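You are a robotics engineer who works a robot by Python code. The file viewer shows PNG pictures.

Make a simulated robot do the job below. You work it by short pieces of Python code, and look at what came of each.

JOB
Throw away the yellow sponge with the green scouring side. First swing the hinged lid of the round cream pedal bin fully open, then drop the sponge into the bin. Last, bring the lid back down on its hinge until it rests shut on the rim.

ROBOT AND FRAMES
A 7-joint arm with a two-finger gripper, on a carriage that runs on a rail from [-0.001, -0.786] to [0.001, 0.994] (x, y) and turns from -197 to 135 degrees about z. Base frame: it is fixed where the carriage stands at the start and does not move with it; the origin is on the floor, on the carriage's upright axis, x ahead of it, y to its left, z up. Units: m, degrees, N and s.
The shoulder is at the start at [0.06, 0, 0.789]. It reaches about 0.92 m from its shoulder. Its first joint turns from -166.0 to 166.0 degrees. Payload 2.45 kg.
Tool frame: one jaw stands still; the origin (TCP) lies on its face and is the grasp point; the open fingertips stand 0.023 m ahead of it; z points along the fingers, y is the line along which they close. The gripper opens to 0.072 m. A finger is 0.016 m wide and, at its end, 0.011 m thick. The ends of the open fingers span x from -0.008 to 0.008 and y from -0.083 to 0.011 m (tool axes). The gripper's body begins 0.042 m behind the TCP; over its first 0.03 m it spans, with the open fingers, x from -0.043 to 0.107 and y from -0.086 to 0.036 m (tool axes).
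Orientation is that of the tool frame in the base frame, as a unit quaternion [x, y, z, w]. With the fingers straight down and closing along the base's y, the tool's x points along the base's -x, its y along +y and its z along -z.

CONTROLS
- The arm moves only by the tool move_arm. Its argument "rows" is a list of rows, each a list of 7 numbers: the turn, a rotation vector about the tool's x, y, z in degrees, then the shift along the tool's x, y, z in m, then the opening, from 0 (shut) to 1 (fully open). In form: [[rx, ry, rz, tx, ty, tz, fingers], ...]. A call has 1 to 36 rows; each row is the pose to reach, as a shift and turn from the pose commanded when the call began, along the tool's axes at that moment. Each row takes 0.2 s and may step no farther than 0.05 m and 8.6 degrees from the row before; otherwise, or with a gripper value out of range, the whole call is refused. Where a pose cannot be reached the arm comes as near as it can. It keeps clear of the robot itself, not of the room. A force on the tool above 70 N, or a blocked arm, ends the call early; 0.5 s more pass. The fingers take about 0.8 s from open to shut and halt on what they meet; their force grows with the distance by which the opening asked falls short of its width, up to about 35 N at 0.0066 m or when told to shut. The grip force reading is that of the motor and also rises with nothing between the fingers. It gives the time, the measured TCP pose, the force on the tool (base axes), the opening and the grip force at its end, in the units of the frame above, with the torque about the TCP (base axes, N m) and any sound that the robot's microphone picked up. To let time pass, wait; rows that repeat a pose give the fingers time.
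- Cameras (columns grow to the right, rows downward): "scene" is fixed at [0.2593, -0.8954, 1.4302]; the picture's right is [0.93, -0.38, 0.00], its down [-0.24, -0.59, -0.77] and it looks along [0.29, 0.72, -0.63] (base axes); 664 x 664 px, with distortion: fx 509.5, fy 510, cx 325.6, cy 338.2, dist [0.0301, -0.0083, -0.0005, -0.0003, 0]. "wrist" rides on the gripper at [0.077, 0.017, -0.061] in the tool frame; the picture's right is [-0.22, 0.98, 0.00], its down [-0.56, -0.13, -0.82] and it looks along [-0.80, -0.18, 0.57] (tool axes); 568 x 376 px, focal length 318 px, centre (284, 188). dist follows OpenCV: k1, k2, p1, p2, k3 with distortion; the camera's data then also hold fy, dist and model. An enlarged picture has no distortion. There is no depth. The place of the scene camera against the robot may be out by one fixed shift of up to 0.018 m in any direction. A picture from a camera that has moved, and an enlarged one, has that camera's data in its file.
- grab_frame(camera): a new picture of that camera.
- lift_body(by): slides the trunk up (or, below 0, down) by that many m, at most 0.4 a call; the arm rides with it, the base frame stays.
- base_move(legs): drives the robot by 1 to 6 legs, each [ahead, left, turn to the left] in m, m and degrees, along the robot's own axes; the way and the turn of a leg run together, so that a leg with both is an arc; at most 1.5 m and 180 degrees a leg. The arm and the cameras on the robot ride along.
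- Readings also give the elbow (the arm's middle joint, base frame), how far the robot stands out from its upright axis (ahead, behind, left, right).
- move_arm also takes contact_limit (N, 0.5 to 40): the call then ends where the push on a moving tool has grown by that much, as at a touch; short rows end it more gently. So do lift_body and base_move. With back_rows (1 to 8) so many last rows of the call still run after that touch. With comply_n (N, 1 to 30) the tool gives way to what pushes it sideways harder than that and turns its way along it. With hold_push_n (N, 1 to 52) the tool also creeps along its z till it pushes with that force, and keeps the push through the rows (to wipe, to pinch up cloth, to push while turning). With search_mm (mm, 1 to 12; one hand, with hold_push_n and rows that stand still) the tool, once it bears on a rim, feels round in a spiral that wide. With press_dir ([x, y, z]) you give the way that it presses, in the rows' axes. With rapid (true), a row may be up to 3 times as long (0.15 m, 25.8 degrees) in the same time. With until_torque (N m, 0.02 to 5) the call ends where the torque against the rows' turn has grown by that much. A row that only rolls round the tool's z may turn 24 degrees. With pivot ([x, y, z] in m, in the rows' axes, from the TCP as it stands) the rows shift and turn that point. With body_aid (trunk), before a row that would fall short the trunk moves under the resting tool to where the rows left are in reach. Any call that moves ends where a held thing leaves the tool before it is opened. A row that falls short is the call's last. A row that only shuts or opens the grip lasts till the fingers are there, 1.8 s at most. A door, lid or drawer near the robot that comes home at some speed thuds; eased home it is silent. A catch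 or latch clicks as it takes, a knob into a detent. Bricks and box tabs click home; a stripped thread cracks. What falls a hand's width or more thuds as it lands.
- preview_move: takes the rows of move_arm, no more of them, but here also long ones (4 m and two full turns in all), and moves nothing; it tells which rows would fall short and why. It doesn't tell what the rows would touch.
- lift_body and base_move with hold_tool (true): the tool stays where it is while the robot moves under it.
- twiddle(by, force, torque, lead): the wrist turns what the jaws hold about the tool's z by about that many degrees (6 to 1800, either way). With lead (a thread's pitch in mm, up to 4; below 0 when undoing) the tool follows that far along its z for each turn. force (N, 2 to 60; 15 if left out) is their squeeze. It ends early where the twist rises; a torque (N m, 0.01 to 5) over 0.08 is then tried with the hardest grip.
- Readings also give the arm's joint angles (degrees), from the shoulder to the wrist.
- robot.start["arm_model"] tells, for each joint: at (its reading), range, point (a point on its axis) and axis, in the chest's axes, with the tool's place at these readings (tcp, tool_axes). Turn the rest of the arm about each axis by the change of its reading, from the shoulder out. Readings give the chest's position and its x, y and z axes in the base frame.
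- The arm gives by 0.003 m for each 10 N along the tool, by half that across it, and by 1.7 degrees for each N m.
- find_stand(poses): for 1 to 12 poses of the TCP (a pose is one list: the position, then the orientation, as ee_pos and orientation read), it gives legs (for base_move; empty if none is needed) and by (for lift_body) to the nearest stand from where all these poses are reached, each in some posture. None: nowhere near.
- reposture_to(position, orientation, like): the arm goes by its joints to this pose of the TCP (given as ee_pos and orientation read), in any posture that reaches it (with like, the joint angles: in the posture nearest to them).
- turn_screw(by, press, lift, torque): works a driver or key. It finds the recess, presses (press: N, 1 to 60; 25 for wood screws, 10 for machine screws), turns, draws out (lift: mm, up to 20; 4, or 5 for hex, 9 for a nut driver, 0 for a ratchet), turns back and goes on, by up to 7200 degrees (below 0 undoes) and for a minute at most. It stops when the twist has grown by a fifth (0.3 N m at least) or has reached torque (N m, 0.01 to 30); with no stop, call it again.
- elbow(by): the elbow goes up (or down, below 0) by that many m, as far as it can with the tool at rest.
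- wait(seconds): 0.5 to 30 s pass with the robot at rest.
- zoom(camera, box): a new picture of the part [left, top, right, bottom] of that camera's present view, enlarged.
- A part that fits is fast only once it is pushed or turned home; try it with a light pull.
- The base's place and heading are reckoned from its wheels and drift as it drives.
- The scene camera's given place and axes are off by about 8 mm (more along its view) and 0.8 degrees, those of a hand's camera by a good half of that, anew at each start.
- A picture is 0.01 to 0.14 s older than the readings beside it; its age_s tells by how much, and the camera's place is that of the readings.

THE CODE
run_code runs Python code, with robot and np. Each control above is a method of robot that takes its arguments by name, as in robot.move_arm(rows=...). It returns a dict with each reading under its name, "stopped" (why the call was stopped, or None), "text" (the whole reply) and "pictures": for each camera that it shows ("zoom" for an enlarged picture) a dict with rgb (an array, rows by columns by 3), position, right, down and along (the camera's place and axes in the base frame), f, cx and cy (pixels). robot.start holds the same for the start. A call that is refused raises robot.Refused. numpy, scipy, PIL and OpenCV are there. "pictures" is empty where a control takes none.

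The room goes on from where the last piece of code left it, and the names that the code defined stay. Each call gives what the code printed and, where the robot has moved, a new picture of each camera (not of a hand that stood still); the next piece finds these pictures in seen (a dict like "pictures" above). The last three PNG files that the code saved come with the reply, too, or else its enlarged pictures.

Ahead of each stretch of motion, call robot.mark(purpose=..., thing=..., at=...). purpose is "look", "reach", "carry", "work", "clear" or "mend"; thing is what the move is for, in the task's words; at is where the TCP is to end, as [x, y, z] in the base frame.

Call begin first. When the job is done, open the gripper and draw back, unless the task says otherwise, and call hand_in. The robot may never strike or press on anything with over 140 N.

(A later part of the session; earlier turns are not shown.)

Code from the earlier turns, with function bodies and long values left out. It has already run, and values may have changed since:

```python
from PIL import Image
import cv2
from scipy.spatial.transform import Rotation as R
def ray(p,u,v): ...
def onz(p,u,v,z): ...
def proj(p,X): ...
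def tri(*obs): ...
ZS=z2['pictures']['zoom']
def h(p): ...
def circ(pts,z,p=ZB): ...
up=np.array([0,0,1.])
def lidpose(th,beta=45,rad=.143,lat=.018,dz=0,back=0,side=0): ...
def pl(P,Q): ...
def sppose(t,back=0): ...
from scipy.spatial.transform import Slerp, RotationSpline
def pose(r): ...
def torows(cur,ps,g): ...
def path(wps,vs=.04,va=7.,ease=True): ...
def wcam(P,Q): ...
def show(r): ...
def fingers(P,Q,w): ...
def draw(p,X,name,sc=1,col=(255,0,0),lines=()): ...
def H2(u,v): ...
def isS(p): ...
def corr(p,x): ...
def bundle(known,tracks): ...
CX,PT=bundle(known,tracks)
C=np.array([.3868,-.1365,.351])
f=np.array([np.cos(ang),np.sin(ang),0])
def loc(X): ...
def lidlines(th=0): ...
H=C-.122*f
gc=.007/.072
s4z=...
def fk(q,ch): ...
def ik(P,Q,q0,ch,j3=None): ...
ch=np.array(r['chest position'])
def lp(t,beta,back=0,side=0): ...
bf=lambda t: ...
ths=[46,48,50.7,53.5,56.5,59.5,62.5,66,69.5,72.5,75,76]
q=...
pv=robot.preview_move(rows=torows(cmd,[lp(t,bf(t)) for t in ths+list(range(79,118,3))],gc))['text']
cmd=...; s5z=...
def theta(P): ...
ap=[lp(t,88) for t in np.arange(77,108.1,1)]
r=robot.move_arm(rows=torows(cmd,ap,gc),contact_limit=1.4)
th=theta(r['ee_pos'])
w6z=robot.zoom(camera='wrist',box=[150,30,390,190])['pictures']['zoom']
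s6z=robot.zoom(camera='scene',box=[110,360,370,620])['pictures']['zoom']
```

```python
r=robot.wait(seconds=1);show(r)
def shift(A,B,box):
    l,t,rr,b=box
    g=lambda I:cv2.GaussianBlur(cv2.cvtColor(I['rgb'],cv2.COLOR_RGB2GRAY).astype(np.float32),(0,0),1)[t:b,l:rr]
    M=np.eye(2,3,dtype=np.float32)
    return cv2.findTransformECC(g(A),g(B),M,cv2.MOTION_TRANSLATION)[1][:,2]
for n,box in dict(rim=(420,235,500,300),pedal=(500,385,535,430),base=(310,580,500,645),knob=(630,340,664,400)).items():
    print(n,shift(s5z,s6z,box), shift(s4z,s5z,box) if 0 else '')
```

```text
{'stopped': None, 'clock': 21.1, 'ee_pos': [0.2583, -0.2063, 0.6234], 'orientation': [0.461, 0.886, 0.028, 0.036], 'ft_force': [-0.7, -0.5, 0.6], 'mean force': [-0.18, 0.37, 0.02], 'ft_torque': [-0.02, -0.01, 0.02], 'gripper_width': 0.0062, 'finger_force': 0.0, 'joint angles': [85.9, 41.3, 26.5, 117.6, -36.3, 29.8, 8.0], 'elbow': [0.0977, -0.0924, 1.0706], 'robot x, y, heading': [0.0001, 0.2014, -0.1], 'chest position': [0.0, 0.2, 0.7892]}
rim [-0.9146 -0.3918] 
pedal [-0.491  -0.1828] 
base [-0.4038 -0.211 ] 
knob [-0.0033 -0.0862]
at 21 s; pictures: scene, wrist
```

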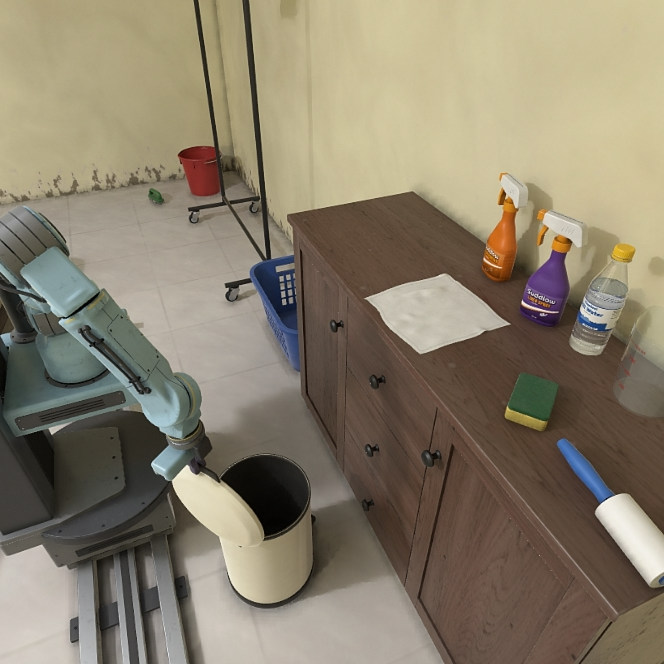

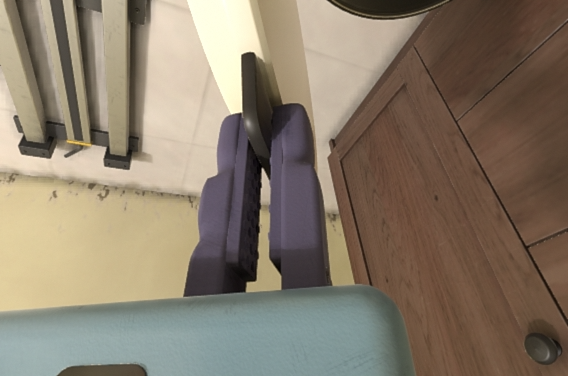

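```python
OPEN=pose(r);qOPEN=r['joint angles'];print(theta(OPEN[0]))
ZSc=corr(ZS,CX)
for z in (.825,.83,.835):
    T=np.array([onz(ZSc,u,v,z) for u,v in [(282,120),(497,188),(437,380),(209,302)]]);print(z,T,np.linalg.norm(T-np.roll(T,1,0),axis=1),T.mean(0))
print([onz(ZSc,u,v,.799) for u,v in [(190,375),(410,453)]])
print('handle',[onz(ZSc,u,v,.815) for u,v in [(480,515),(525,487),(620,640)]])
T=np.array([onz(ZSc,u,v,.829) for u,v in [(282,120),(497,188),(437,380),(209,302)]])
sl=(T[0]+T[1]-T[2]-T[3]);sl/=np.linalg.norm(sl);sy=np.cross(up,sl);SC=T.mean(0);print(sl)
def sp(t,back=0,along=-.004,side=.035,ztip=.807):
    t=np.radians(t);z=-up*np.cos(t)+sl*np.sin(t);x=np.cross(sy,z)
    tip=np.r_[SC[:2],ztip]+along*sl+side*sy
    return tip-(.023+back)*z,R.from_matrix(np.c_[x,sy,z])
for t in (10,15,20,25):
    P,Q=sp(t);w=P-Q.apply([0,0,.1816]);print(t,P,w,[round(np.linalg.norm(w-[.06,y,z]),3) for y,z in((-.45,.989),(-.40,.95),(-.35,.95))],'cam low',(P+Q.apply([.107,0,-.042]))[2])
    print(robot.find_stand(poses=[pl(P,Q),pl(*sp(t,.08))])['text'])
```

```text
94.78325812157425
0.825 [[ 0.8266 -0.4091  0.825 ]
 [ 0.8672 -0.4607  0.825 ]
 [ 0.7943 -0.5165  0.825 ]
 [ 0.7538 -0.4652  0.825 ]] [0.092  0.0657 0.0918 0.0654] [ 0.8105 -0.4629  0.825 ]
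0.83 [[ 0.822  -0.413   0.83  ]
 [ 0.8622 -0.4643  0.83  ]
 [ 0.7899 -0.5196  0.83  ]
 [ 0.7497 -0.4687  0.83  ]] [0.0912 0.0651 0.0911 0.0648] [ 0.806  -0.4664  0.83  ]
0.835 [[ 0.8173 -0.417   0.835 ]
 [ 0.8573 -0.4678  0.835 ]
 [ 0.7855 -0.5226  0.835 ]
 [ 0.7456 -0.4722  0.835 ]] [0.0905 0.0646 0.0903 0.0643] [ 0.8014 -0.4699  0.835 ]
[array([ 0.7501, -0.4695,  0.799 ]), array([ 0.7898, -0.52  ,  0.799 ])]
handle [array([ 0.7787, -0.555 ,  0.815 ]), array([ 0.7975, -0.5521,  0.815 ]), array([ 0.7828, -0.6033,  0.815 ])]
[0.7935 0.6085 0.    ]
10 [ 0.7792 -0.4428  0.8297] [ 0.7542 -0.462   1.0085] [np.float64(0.695), np.float64(0.699), np.float64(0.706)] cam low 0.852432148935432
legs: [[-0.0005, -0.6761, 0.0]]
by: 0.2
15 [ 0.7777 -0.444   0.8292] [ 0.7404 -0.4726  1.0046] [np.float64(0.681), np.float64(0.686), np.float64(0.693)] cam low 0.8420915408828197
legs: [[-0.0004, -0.6011, 0.0]]
by: 0.2
20 [ 0.7761 -0.4451  0.8286] [ 0.7269 -0.4829  0.9993] [np.float64(0.668), np.float64(0.674), np.float64(0.682)] cam low 0.8314838650152375
legs: [[-0.0004, -0.6011, 0.0]]
by: 0.2
25 [ 0.7747 -0.4463  0.8278] [ 0.7138 -0.493   0.9924] [np.float64(0.655), np.float64(0.662), np.float64(0.671)] cam low 0.8206898521511274
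legs: [[-0.0005, -0.6761, 0.0]]
by: 0.2
at 21 s; pictures: scene, wrist
```

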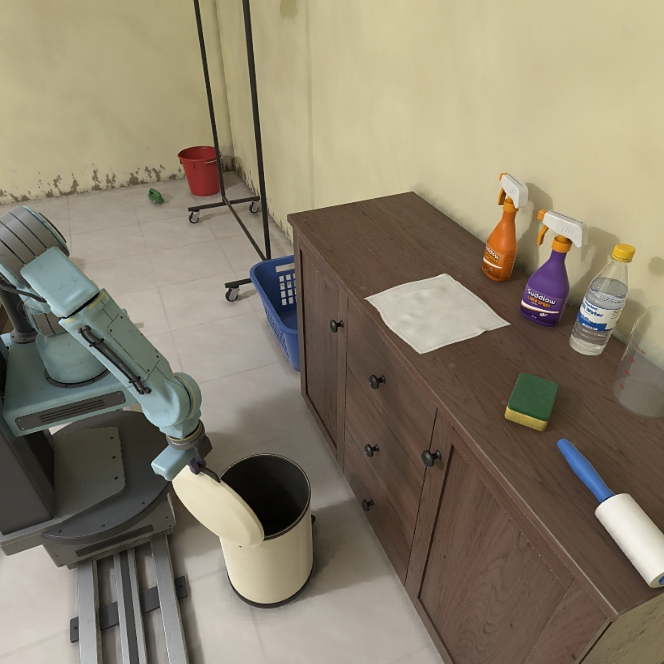

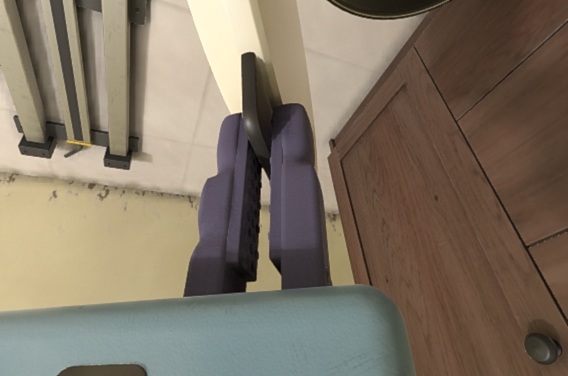

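```python
cmd=OPEN
rows=[[0,0,0,0,.001,0,.17],[0,0,0,0,.003,-.002,.3],[0,0,0,0,.006,-.012,.43],[0,0,0,0,.008,-.025,.5],[0,0,0,0,.009,-.032,.55]]
robot.mark(purpose='clear',thing='lid of the pedal bin',at=list(map(float,cmd[0]+cmd[1].apply(rows[-1][3:6]))))
r=robot.move_arm(rows=rows);print(r['text']);r7=r
w7=r['pictures']['wrist'] if 'wrist' in r['pictures'] else robot.grab_frame(camera='wrist')['pictures']['wrist']
draw(corr(w7,CX),[],'b.png',2,lines=lidlines(95))
s7z=robot.zoom(camera='scene',box=[110,360,370,620])['pictures']['zoom'];draw(corr(s7z,CX),[],'c.png',1,lines=lidlines(95))
```

```text
clock: 22.4
ee_pos: [0.2635, -0.2023, 0.6566]
orientation: [0.462, 0.886, 0.031, 0.035]
ft_force: [0.9, 0.7, -0.7]
ft_torque: [-0.01, 0.01, -0.03]
gripper_width: 0.0395
finger_force: 0.0
joint angles: [87.6, 37.6, 29.6, 117.5, -34.3, 34.6, 4.8]
elbow: [0.0901, -0.0746, 1.0901]
joints allow a turn about the tool's z of: [320.0, -200.0]
trunk travel left (down, up): [-0.272, 0.318]
robot x, y, heading: [0.0001, 0.2014, -0.1]
stands out: [0.309, 0.228, 1.004, 1.196]
chest position: [0.0, 0.2, 0.7892]
chest axes: [[1.0, 0.0001, 0.0], [-0.0001, 1.0, 0.0], [0.0, 0.0, 1.0]]
at 22 s; pictures: scene, wrist, b.png, c.png
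```

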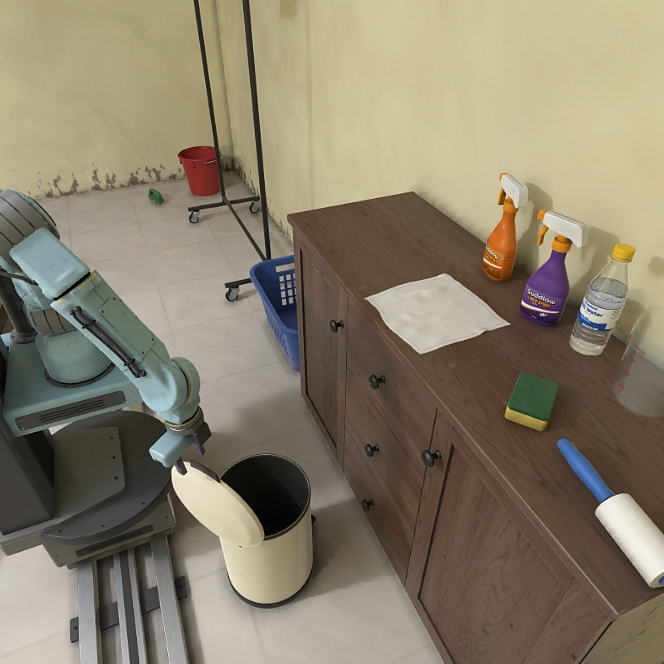

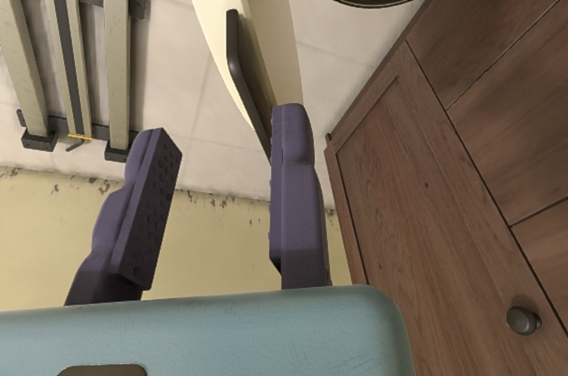

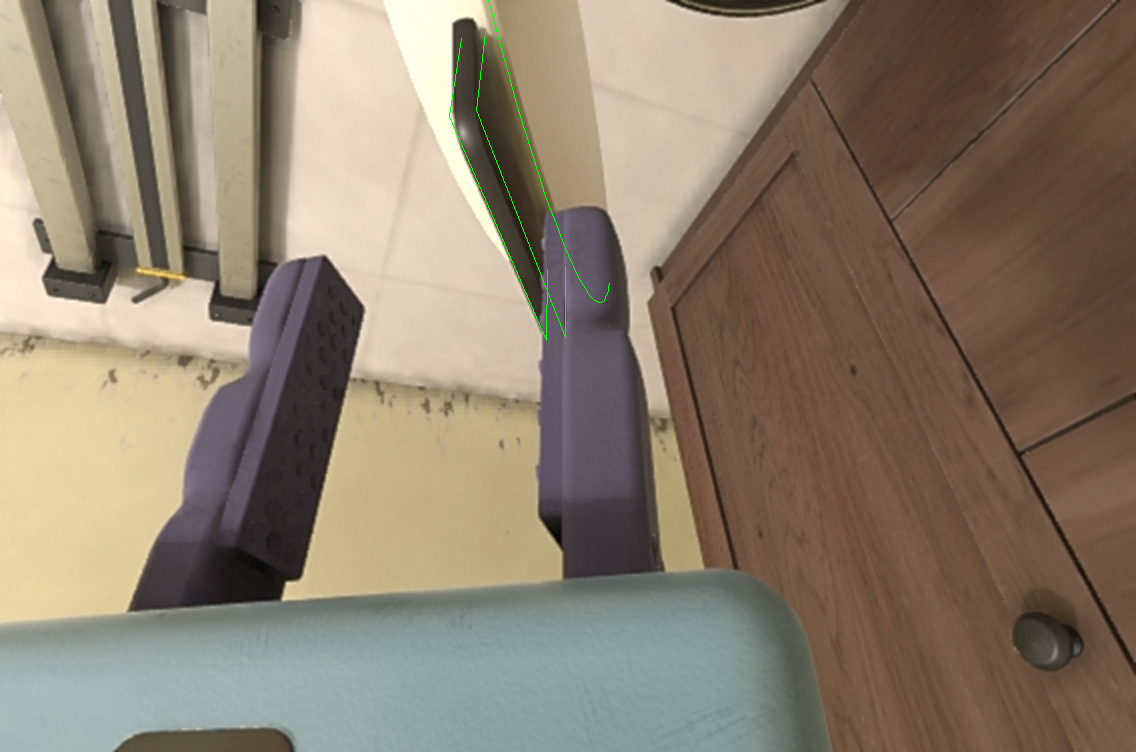

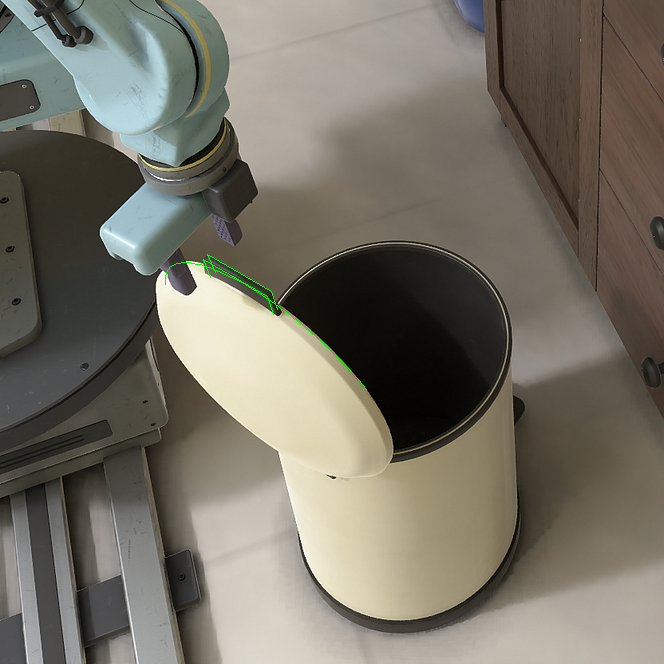

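```python
for n,box in dict(side=(495,430,530,520),pedal=(512,390,535,430),base=(310,580,500,645),knob=(630,340,664,400)).items():
    print(n,'76->95',shift(s5z,s6z,box),'76->released',shift(s5z,s7z,box))
# compare with the start and 45 deg pictures by warping to same intrinsics
def warp(A,B):
    k=B['f']/A['f'];M=np.array([[k,0,B['cx']-k*A['cx']],[0,k,B['cy']-k*A['cy']]])
    return dict(rgb=cv2.warpAffine(A['rgb'],M,(664,664),flags=cv2.INTER_CUBIC))
A=warp(s4z,s5z)
for n,box in dict(side=(495,430,530,520),pedal=(512,390,535,430),base=(310,580,500,645),knob=(630,340,664,400)).items():
    print(n,'45->76',shift(A,s5z,box))
d=np.abs(s5z['rgb'].astype(int)-s7z['rgb'].astype(int)).mean(2);Image.fromarray(np.clip(d*5,0,255).astype(np.uint8)).save('a.png')
d=np.abs(s5z['rgb'].astype(int)-A['rgb'].astype(int)).mean(2);Image.fromarray(np.clip(d*5,0,255).astype(np.uint8)).save('b.png')
```

```text
side 76->95 [-0.3456  1.7991] 76->released [-0.3165  2.437 ]
pedal 76->95 [-0.5601 -0.4143] 76->released [-0.5526 -0.3998]
base 76->95 [-0.4038 -0.211 ] 76->released [-0.4093 -0.2115]
knob 76->95 [-0.0033 -0.0862] 76->released [-0.0246 -0.0651]
side 45->76 [-0.0476  0.5467]
pedal 45->76 [-0.0221  0.188 ]
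base 45->76 [0.0021 0.0037]
knob 45->76 [-0.1842 -0.2633]
at 22 s; pictures: a.png, b.png
```

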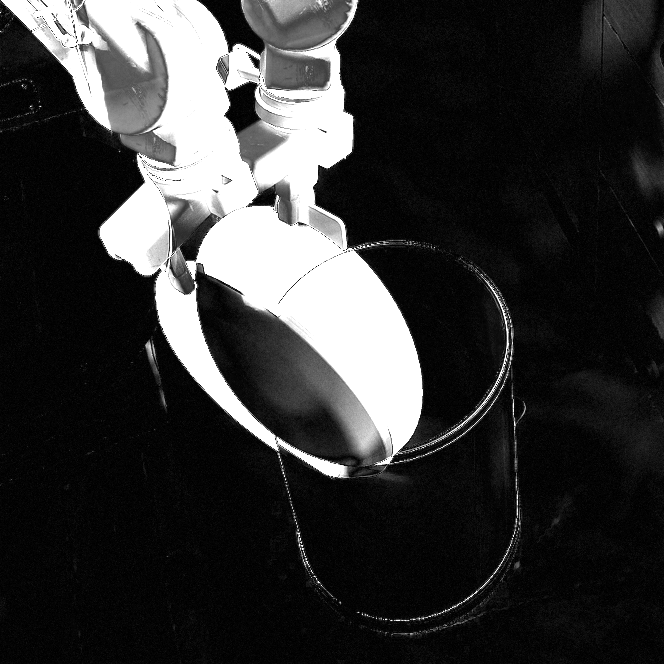

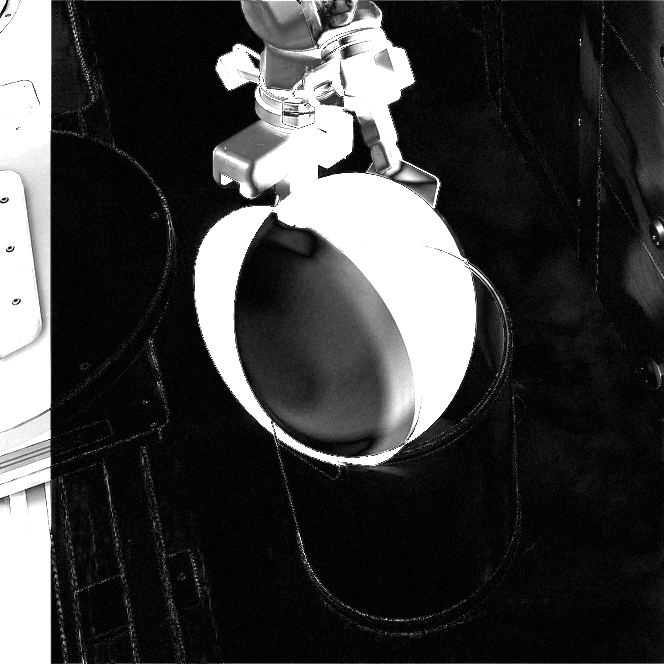

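```python
V8=sp(15,back=.075,along=-.03)
robot.mark(purpose='reach',thing='yellow sponge with the green scouring side',at=list(map(float,V8[0])))
r=robot.lift_body(by=.2);show(r)
cur=pose(r);off=np.array([0,.6,0]);E=(V8[0]+off,V8[1])
sl2=Slerp([0,1],R.concatenate([cur[1],E[1]]))
mid=(np.array([.52,-.09,.905]),sl2(.5))
ap=path([cur,mid,E],vs=.042)
rows=torows(cur,ap,np.minimum(1,np.linspace(.6,1.3,len(ap))))
pv=robot.preview_move(rows=rows)['text'];print(pv,len(ap))
if 'every row' in pv and r['stopped'] is None:
    r=robot.move_arm(rows=rows);show(r)
    draw(robot.grab_frame(camera='scene')['pictures']['scene'],[],'a.png')
```

```text
{'stopped': None, 'clock': 25.4, 'ee_pos': [0.263, -0.2018, 0.8548], 'orientation': [0.462, 0.886, 0.031, 0.035], 'ft_force': [-0.2, 0.0, 0.3], 'ft_torque': [-0.01, 0.01, 0.01], 'gripper_width': 0.0395, 'finger_force': 0.1, 'joint angles': [87.8, 37.7, 29.9, 117.5, -34.6, 34.7, 5.1], 'elbow': [0.0904, -0.0755, 1.2886], 'robot x, y, heading': [0.0001, 0.2014, -0.1], 'chest position': [0.0008, 0.199, 0.9887]}
every row is in reach 15
{'stopped': None, 'clock': 28.9, 'ee_pos': [0.7423, 0.126, 0.9016], 'orientation': [-0.319, 0.939, 0.043, 0.122], 'ft_force': [-0.2, -0.4, 0.3], 'ft_torque': [0.0, 0.0, 0.0], 'gripper_width': 0.0718, 'finger_force': 0.1, 'joint angles': [29.6, 61.6, 47.5, 64.4, -55.1, 67.1, -43.6], 'elbow': [0.3937, 0.0433, 1.1606], 'robot x, y, heading': [0.0001, 0.2014, -0.1], 'chest position': [0.0005, 0.1989, 0.9886]}
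at 29 s; pictures: scene, wrist, a.png
```

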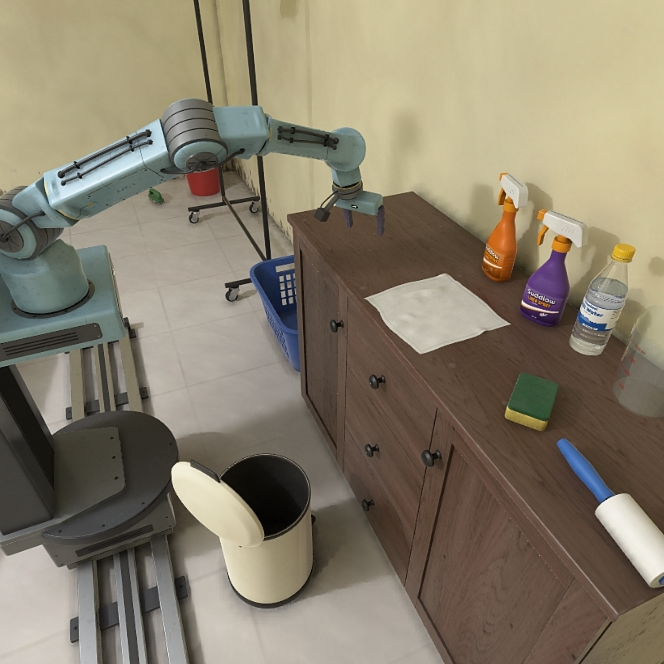

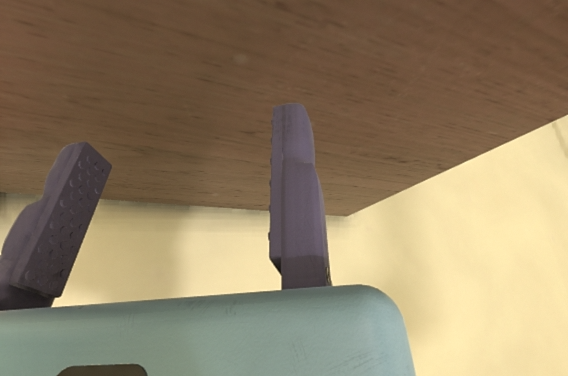

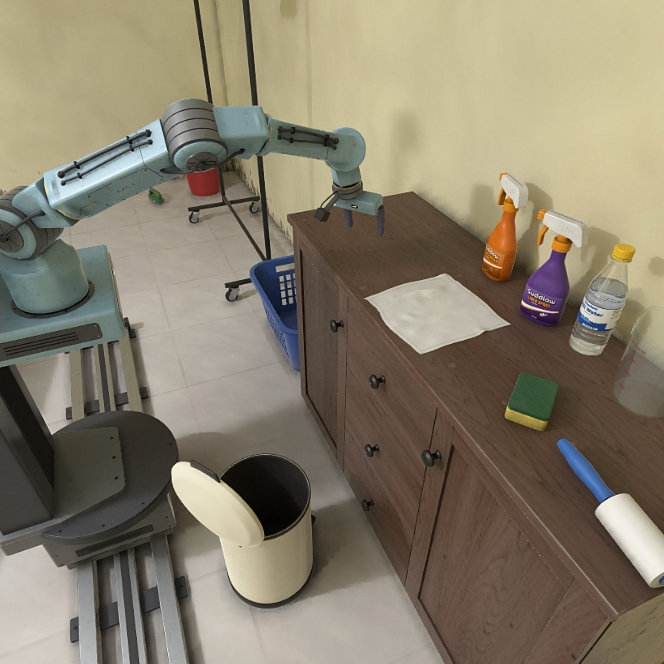

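```python
r8a=r;W8a=seen['wrist'];s8a=robot.zoom(camera='scene',box=[300,160,410,270])['pictures']['zoom']
r=robot.base_move(legs=[[0,-.6,0]]);print(r['text']);r8=r
W8=robot.grab_frame(camera='wrist')['pictures']['wrist']
s8z=robot.zoom(camera='scene',box=[420,270,600,450])['pictures']['zoom']
def splines(T): return [np.r_[T,T[:1]],np.r_[T,T[:1]]-.03*up]
draw(corr(W8,CX),fingers(*pose(r),r['gripper_width']),'a.png',2,lines=splines(T))
draw(corr(s8z,CX),fingers(*pose(r),r['gripper_width']),'b.png',2,lines=splines(T))
draw(corr(s8a,CX),fingers(*pose(r8a),r['gripper_width']),'c.png',1)
```

```text
clock: 32.4
ee_pos: [0.742, -0.4694, 0.9026]
orientation: [-0.316, 0.94, 0.043, 0.122]
ft_force: [-0.2, 0.1, 0.3]
ft_torque: [-0.01, -0.02, 0.02]
gripper_width: 0.0718
finger_force: 0.0
joint angles: [29.7, 61.6, 47.5, 64.5, -55.0, 67.0, -43.4]
elbow: [0.3928, -0.5506, 1.1581]
trunk travel left (down, up): [-0.472, 0.118]
robot x, y, heading: [-0.0001, -0.3962, 0.2]
stands out: [0.803, 0.228, 1.597, 0.604]
chest position: [-0.0011, -0.393, 0.9889]
chest axes: [[1.0, -0.0037, 0.0], [0.0037, 1.0, -0.0001], [0.0, 0.0001, 1.0]]
at 32 s; pictures: scene, wrist, a.png, b.png, c.png
```

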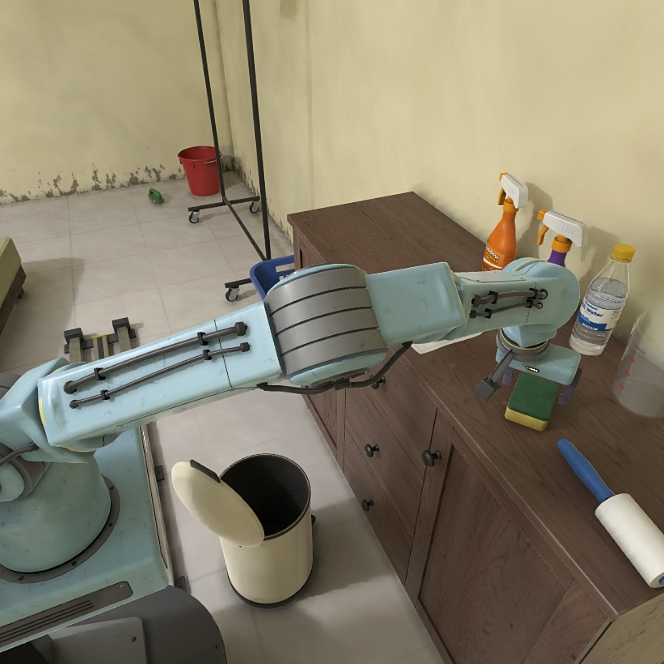

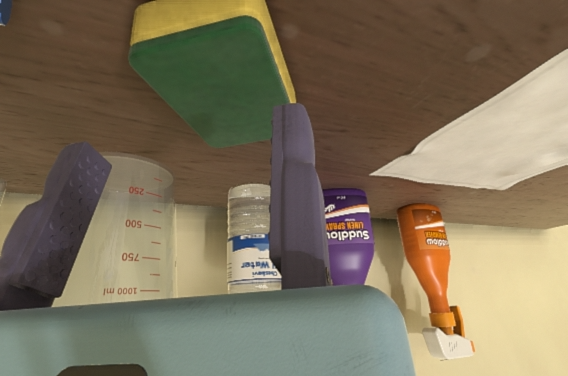

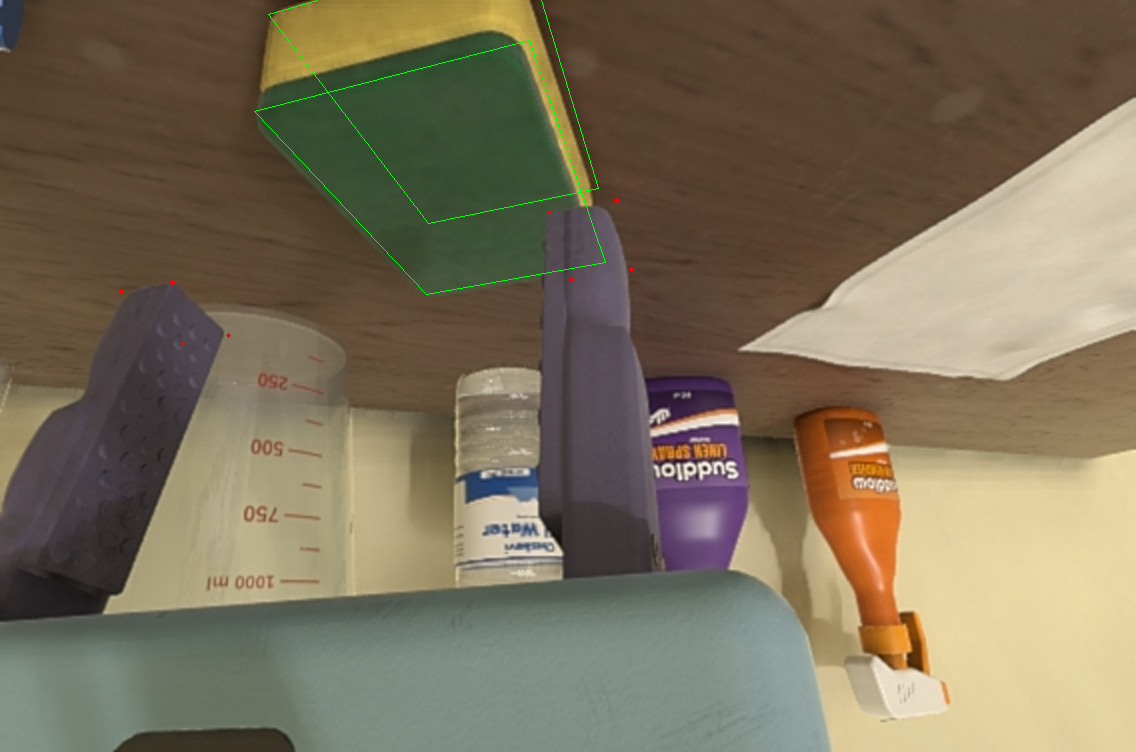

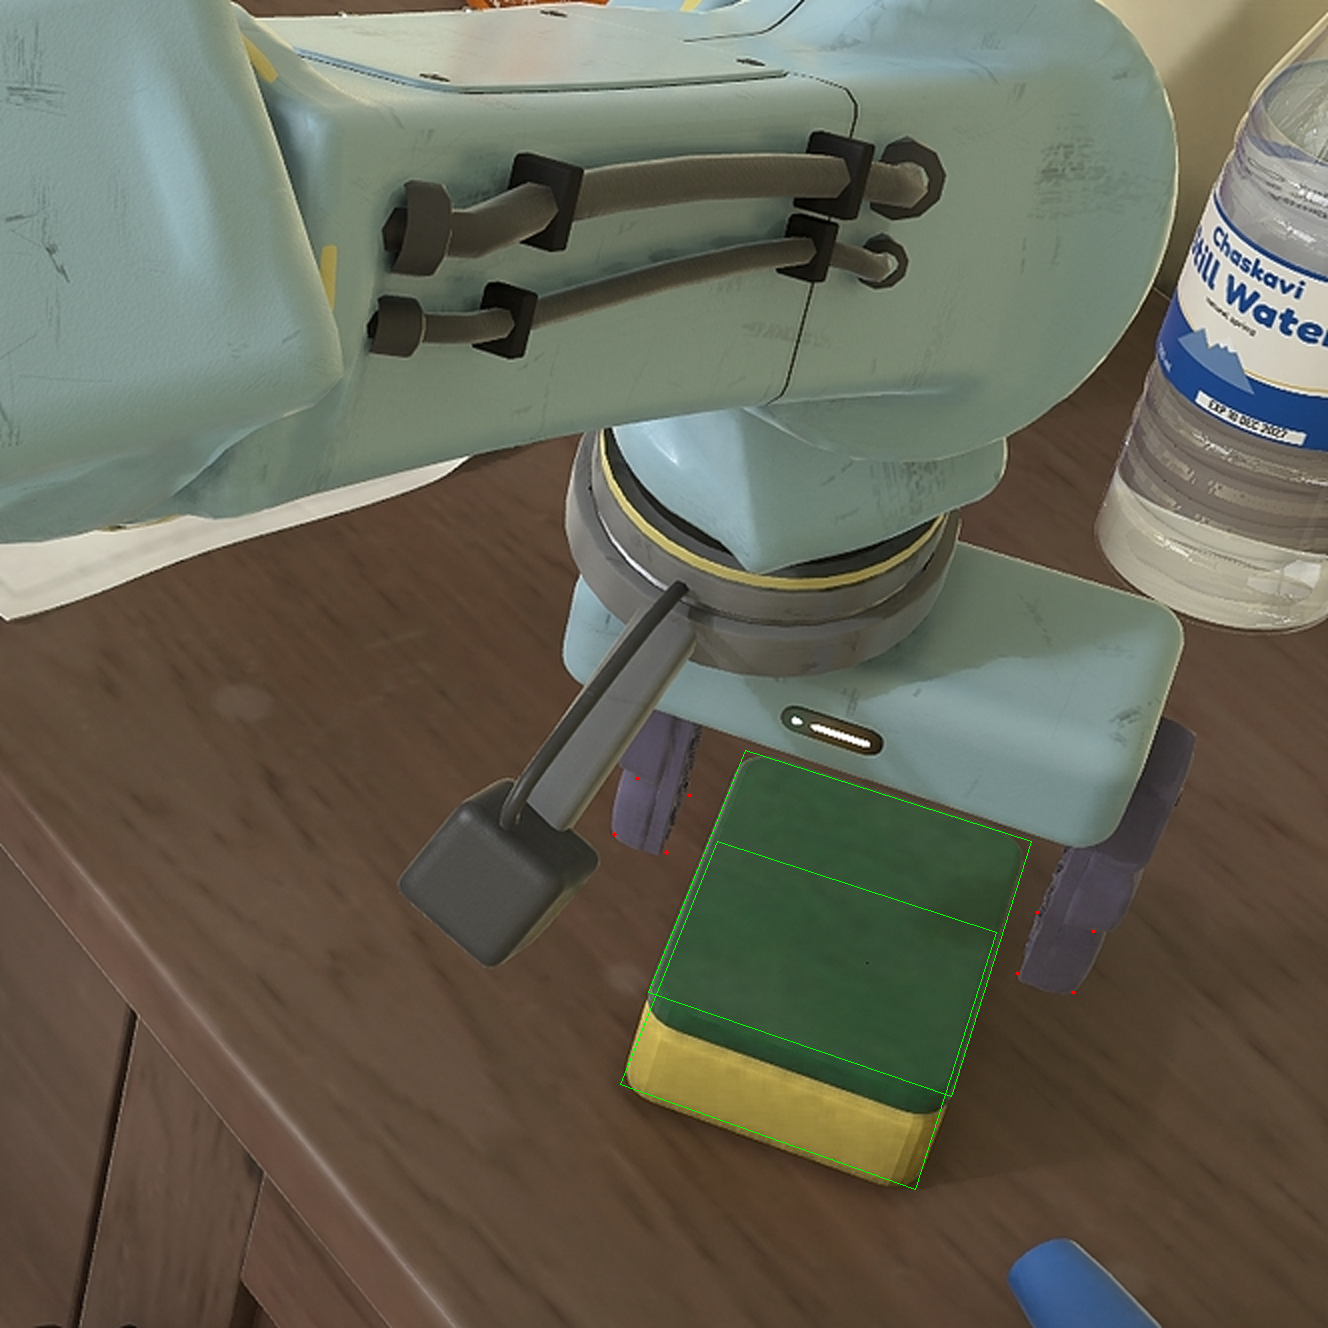

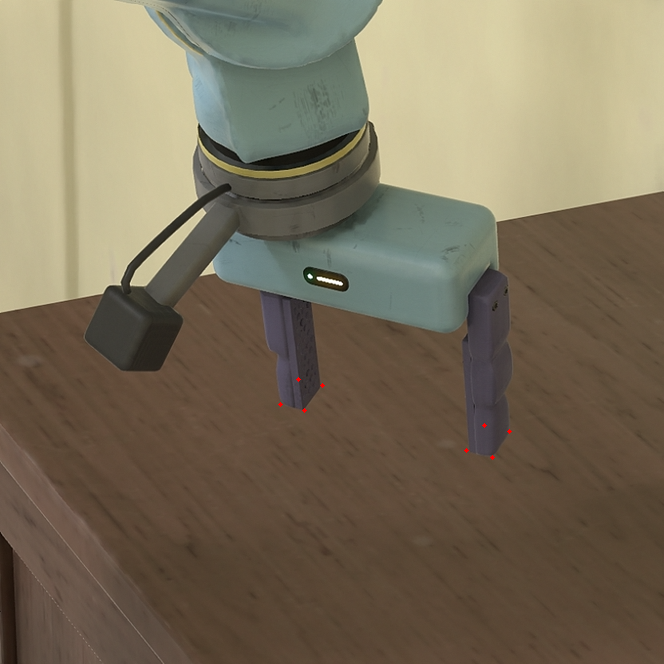

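```python
cur=pose(r);V9=sp(15,back=.03,along=-.002)
robot.mark(purpose='reach',thing='yellow sponge with the green scouring side',at=list(map(float,sp(15,along=-.002)[0])))
ap=path([cur,sp(15,back=.05,along=-.008),V9],vs=.018)
r=robot.move_arm(rows=torows(cur,ap,1));show(r);print(V9[0]);r9=r
W9=robot.grab_frame(camera='wrist')['pictures']['wrist']
s9z=robot.zoom(camera='scene',box=[460,320,590,450])['pictures']['zoom']
draw(corr(W9,CX),fingers(*pose(r),r['gripper_width']),'a.png',2,lines=splines(T))
draw(corr(s9z,CX),fingers(*pose(r),r['gripper_width']),'b.png',1,lines=splines(T))
```

```text
{'stopped': None, 'clock': 34.1, 'ee_pos': [0.7726, -0.4471, 0.856], 'orientation': [-0.32, 0.938, 0.04, 0.125], 'ft_force': [-0.4, 0.6, -0.1], 'ft_torque': [-0.02, 0.05, 0.01], 'gripper_width': 0.0718, 'finger_force': 0.0, 'joint angles': [23.9, 68.2, 45.2, 55.8, -55.8, 66.7, -44.5], 'elbow': [0.4246, -0.5254, 1.1163], 'robot x, y, heading': [-0.0, -0.3966, 0.2], 'chest position': [-0.001, -0.3934, 0.9889]}
[ 0.7731 -0.4475  0.8582]
at 34 s; pictures: scene, wrist, a.png, b.png
```

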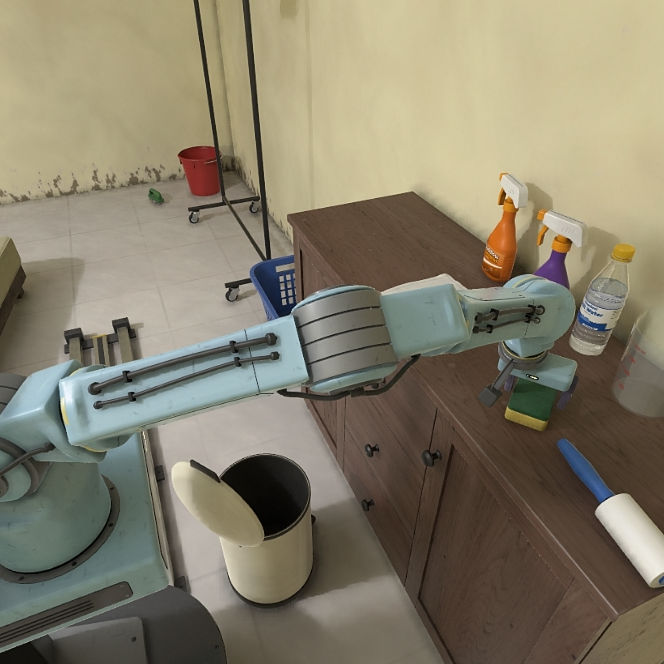

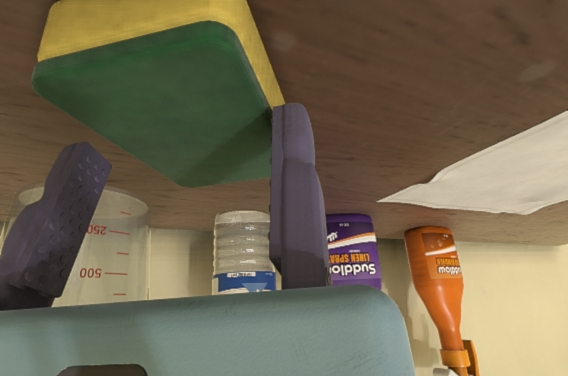

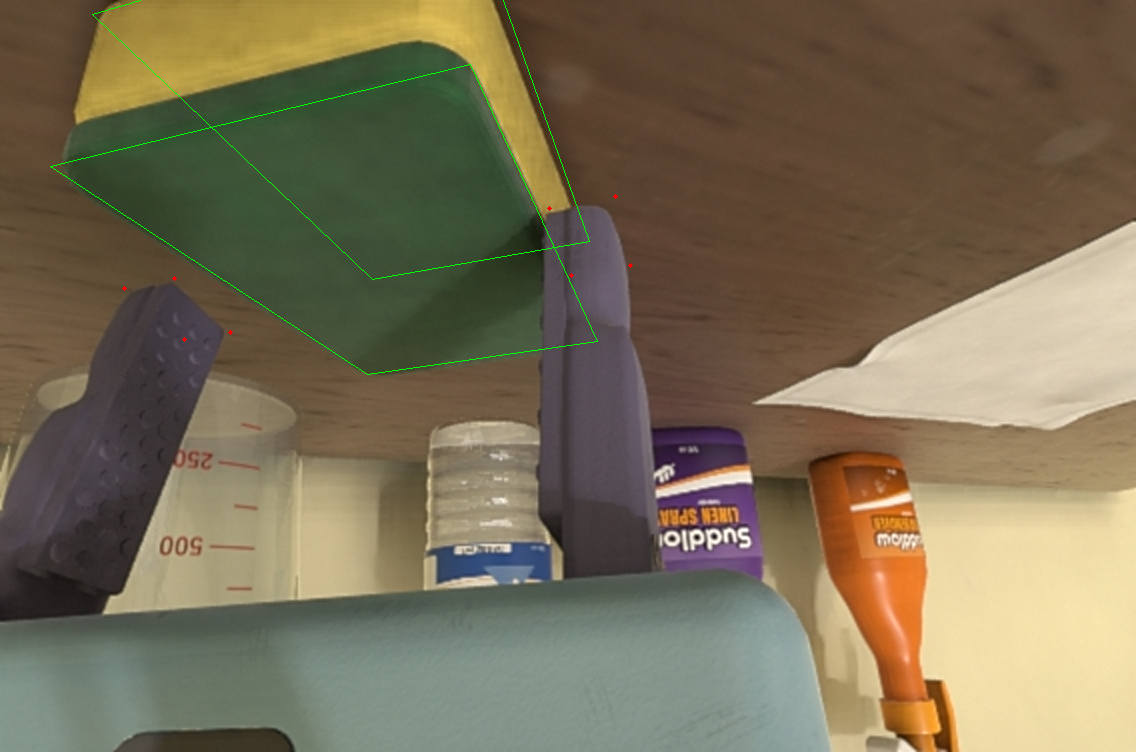

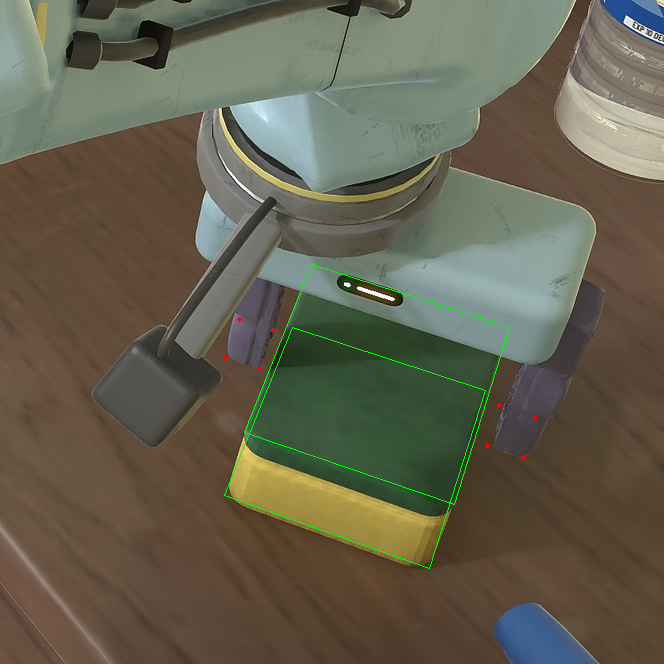

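```python
r=robot.move_arm(rows=[[0,0,0,0,0,z,1] for z in (.005,.01,.015,.02,.024,.027)],contact_limit=4);show(r)
if r['stopped'] is None:
    gs_=.058/.072
    r=robot.move_arm(rows=[[0,0,0,0,-.001,0,.92],[0,0,0,0,-.002,0,gs_]]);print(r['text'])
r10=r
```

```text
{'stopped': None, 'clock': 35.8, 'ee_pos': [0.7788, -0.4423, 0.8308], 'orientation': [-0.32, 0.938, 0.04, 0.125], 'ft_force': [-0.8, 0.4, 0.9], 'ft_torque': [0.02, 0.01, -0.01], 'gripper_width': 0.0718, 'finger_force': 0.1, 'joint angles': [22.7, 70.8, 44.4, 54.1, -55.8, 65.1, -44.1], 'elbow': [0.434, -0.522, 1.0962], 'robot x, y, heading': [-0.0, -0.3966, 0.2], 'chest position': [-0.0009, -0.3935, 0.9889]}
clock: 36.4
ee_pos: [0.7804, -0.444, 0.8312]
orientation: [-0.32, 0.938, 0.04, 0.124]
ft_force: [-0.3, -0.1, -0.2]
ft_torque: [0.03, 0.03, 0.01]
gripper_width: 0.0587
finger_force: 2.8
joint angles: [22.7, 70.9, 44.4, 53.8, -55.8, 65.3, -44.4]
elbow: [0.4317, -0.5227, 1.0955]
joints allow a turn about the tool's z of: [270.0, -130.0]
trunk travel left (down, up): [-0.472, 0.118]
robot x, y, heading: [-0.0, -0.3966, 0.2]
stands out: [0.836, 0.228, 1.597, 0.603]
chest position: [0.0002, -0.3937, 0.9887]
chest axes: [[1.0, -0.0038, 0.0], [0.0038, 1.0, 0.0], [0.0, 0.0, 1.0]]
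at 36 s; pictures: scene, wrist
```

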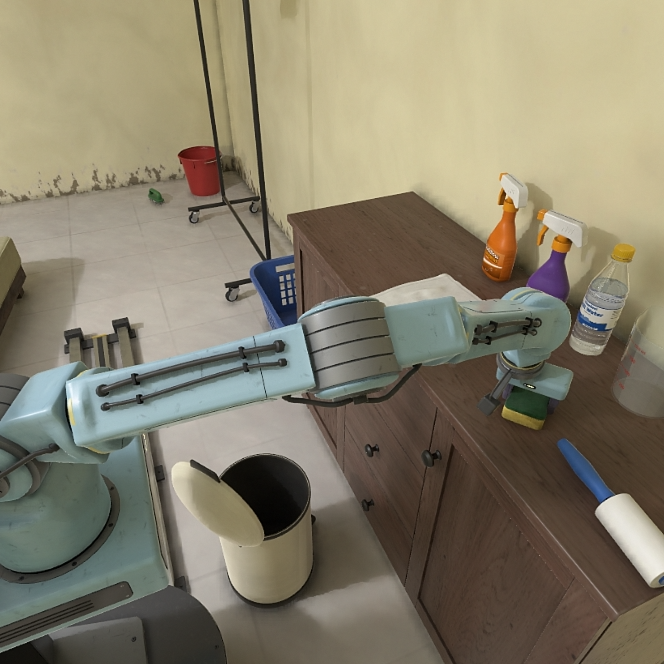

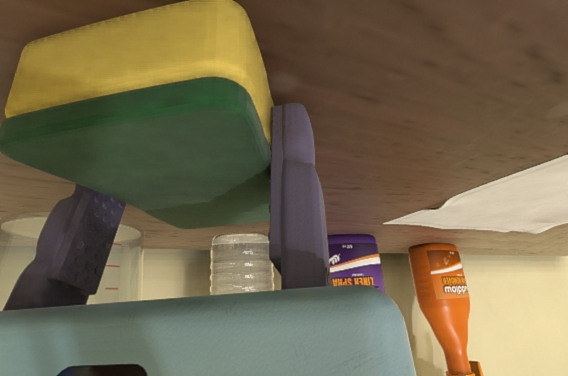

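```python
cur=pose(r);gs_=.051/.072
def yawpose(ydeg,tilt=0):
    y=np.array([np.cos(np.radians(ydeg)),np.sin(np.radians(ydeg)),0]);z=-up
    return R.from_matrix(np.c_[np.cross(y,z),y,z])
QD=yawpose(62);DROP=(np.r_[C[:2],.348]+.008*f+QD.apply([0,.028,0]),QD)
E=(np.array([.45,-.665,.87]),yawpose(80))
sl2=Slerp([0,1],R.concatenate([cur[1],E[1]]))
ap=path([cur,(cur[0]+[-.01,-.004,.04],cur[1]),(np.array([.70,-.48,.90]),sl2(.15)),E],vs=.036)
rows=torows(cur,[cur]+ap,gs_)
print(robot.preview_move(rows=rows)['text'])
robot.mark(purpose='carry',thing='yellow sponge with the green scouring side',at=list(map(float,DROP[0])))
r=robot.move_arm(rows=rows);print(r['text'])
```

```text
every row is in reach
clock: 40.1
ee_pos: [0.4481, -0.6635, 0.8709]
orientation: [0.086, 0.996, 0.002, -0.001]
ft_force: [0.3, 0.0, 0.5]
ft_torque: [0.0, -0.01, -0.03]
gripper_width: 0.0501
finger_force: 4.7
joint angles: [60.5, 39.8, 35.8, 111.7, -47.4, 46.6, -5.4]
elbow: [0.2179, -0.6302, 1.2808]
joints allow a turn about the tool's z of: [330.0, -180.0]
trunk travel left (down, up): [-0.472, 0.118]
robot x, y, heading: [-0.0, -0.3966, 0.2]
stands out: [0.504, 0.228, 1.597, 0.603]
chest position: [0.0001, -0.3936, 0.9887]
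chest axes: [[1.0, -0.0038, 0.0001], [0.0038, 1.0, 0.0], [-0.0001, 0.0, 1.0]]
at 40 s; pictures: scene, wrist
```

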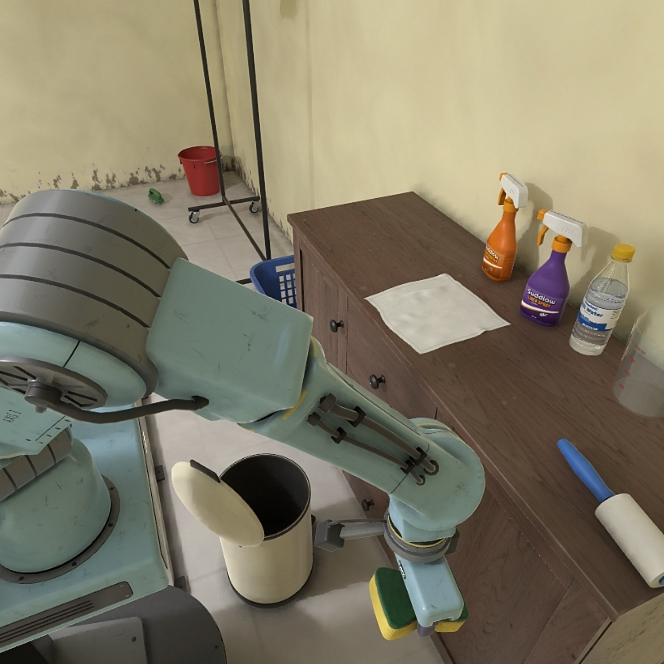

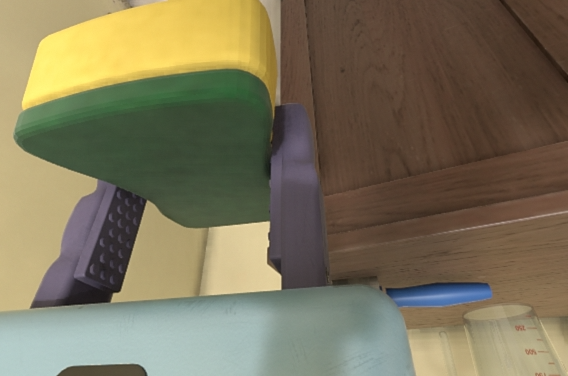

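```python
r=robot.base_move(legs=[[0,.597,0]]);show(r)
if r['stopped'] is None:
    r=robot.lift_body(by=-.2);show(r)
cur=pose(r);ch=np.array(r['chest position']);q=np.array(r['joint angles'])
ap=path([cur,(DROP[0]+[.005,.005,.12],QD),DROP],vs=.04)
for p in ap:
    q,e=ik(*p,q,ch);print(q.round(0),round(e,1),fk(q,ch)[2][3].round(2))
print(robot.preview_move(rows=torows(cur,ap,gs_))['text'])
sz=robot.zoom(camera='scene',box=[150,270,430,550])['pictures']['zoom'];draw(corr(sz,CX),fingers(*cur,r['gripper_width']),'c.png',1,lines=lidlines(95))
```

```text
{'stopped': None, 'clock': 43.6, 'ee_pos': [0.4482, -0.0746, 0.8718], 'orientation': [0.092, 0.996, 0.002, -0.001], 'ft_force': [0.2, -0.3, -0.4], 'ft_torque': [0.02, 0.01, 0.02], 'gripper_width': 0.0501, 'finger_force': 4.9, 'joint angles': [60.3, 39.8, 35.7, 111.6, -47.3, 46.7, -5.0], 'elbow': [0.2196, -0.0399, 1.2821], 'robot x, y, heading': [0.0011, 0.1973, -0.3], 'chest position': [-0.0003, 0.1945, 0.9875]}
{'stopped': None, 'clock': 46.6, 'ee_pos': [0.4488, -0.0742, 0.6716], 'orientation': [0.092, 0.996, 0.002, -0.001], 'ft_force': [-1.0, 0.1, 1.0], 'ft_torque': [0.01, 0.01, 0.03], 'gripper_width': 0.0501, 'finger_force': 4.6, 'joint angles': [60.4, 39.8, 35.8, 111.6, -47.5, 46.7, -4.9], 'elbow': [0.219, -0.0414, 1.0809], 'robot x, y, heading': [0.0011, 0.1977, -0.3], 'chest position': [-0.0001, 0.196, 0.7901]}
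[ 60.  41.  34. 112. -48.  44.  -2.] 0.0 [ 0.22 -0.05  1.07]
[ 59.  44.  31. 113. -50.  39.   3.] 0.0 [ 0.23 -0.06  1.06]
[ 57.  48.  25. 114. -51.  32.  11.] 0.0 [ 0.25 -0.07  1.04]
[ 54.  53.  20. 114. -52.  25.  18.] 0.0 [ 0.27 -0.07  1.01]
[ 51.  58.  14. 112. -52.  19.  25.] 0.0 [ 0.3  -0.08  0.97]
[ 48.  63.  10. 109. -52.  13.  29.] 0.0 [ 0.32 -0.08  0.94]
[ 46.  69.   6. 106. -52.   9.  31.] 0.0 [ 0.34 -0.08  0.9 ]
[ 45.  74.   5. 102. -51.   7.  32.] 0.0 [ 0.35 -0.08  0.87]
[ 44.  76.   4. 101. -51.   6.  33.] 0.0 [ 0.35 -0.08  0.85]
every row is in reach
at 47 s; pictures: scene, wrist, c.png
```

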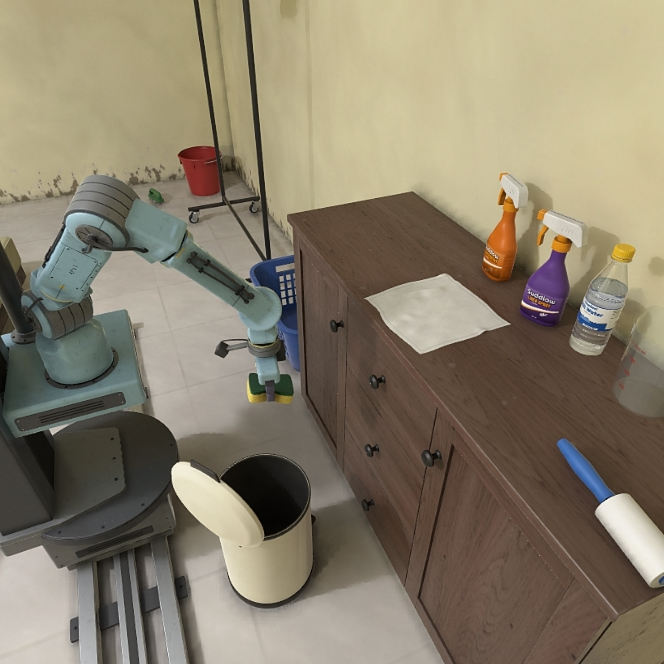

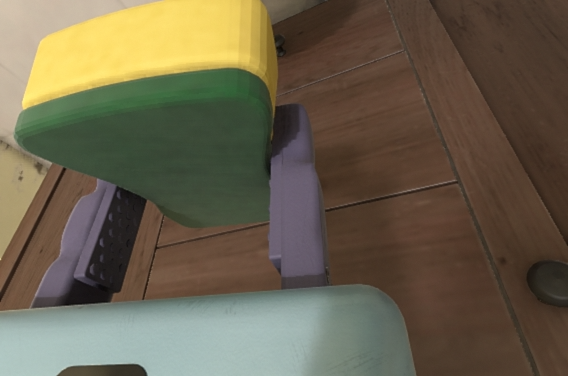

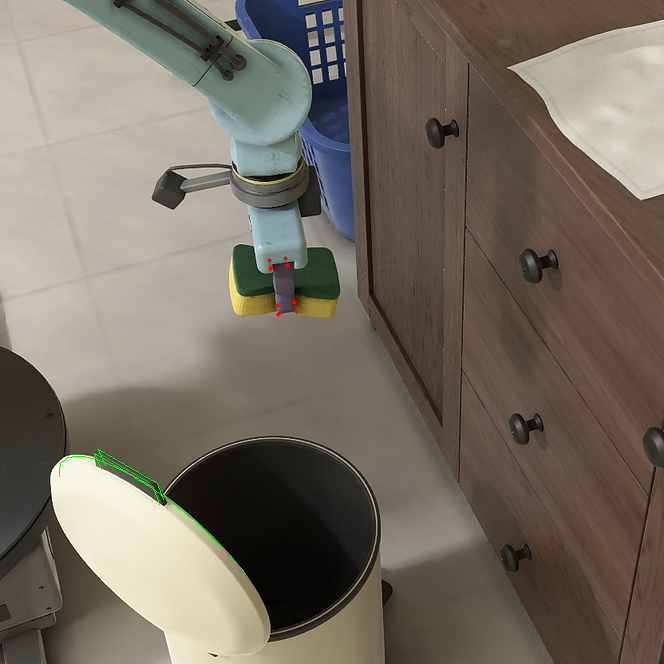

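```python
r=robot.move_arm(rows=torows(cur,ap,gs_));show(r);cmd=DROP
sz=robot.zoom(camera='scene',box=[150,380,370,600])['pictures']['zoom'];draw(corr(sz,CX),[],'c.png',1,lines=lidlines(95))
```

```text
{'stopped': None, 'clock': 48.9, 'ee_pos': [0.4059, -0.1075, 0.3471], 'orientation': [0.242, 0.97, 0.0, 0.001], 'ft_force': [-0.6, 0.6, 0.5], 'ft_torque': [0.0, -0.01, 0.05], 'gripper_width': 0.0501, 'finger_force': 4.7, 'joint angles': [44.2, 76.1, 4.1, 100.7, -53.3, 5.8, 34.7], 'elbow': [0.3483, -0.0856, 0.8501], 'robot x, y, heading': [0.0011, 0.1977, -0.3], 'chest position': [-0.0001, 0.196, 0.7901]}
at 49 s; pictures: scene, wrist, c.png
```

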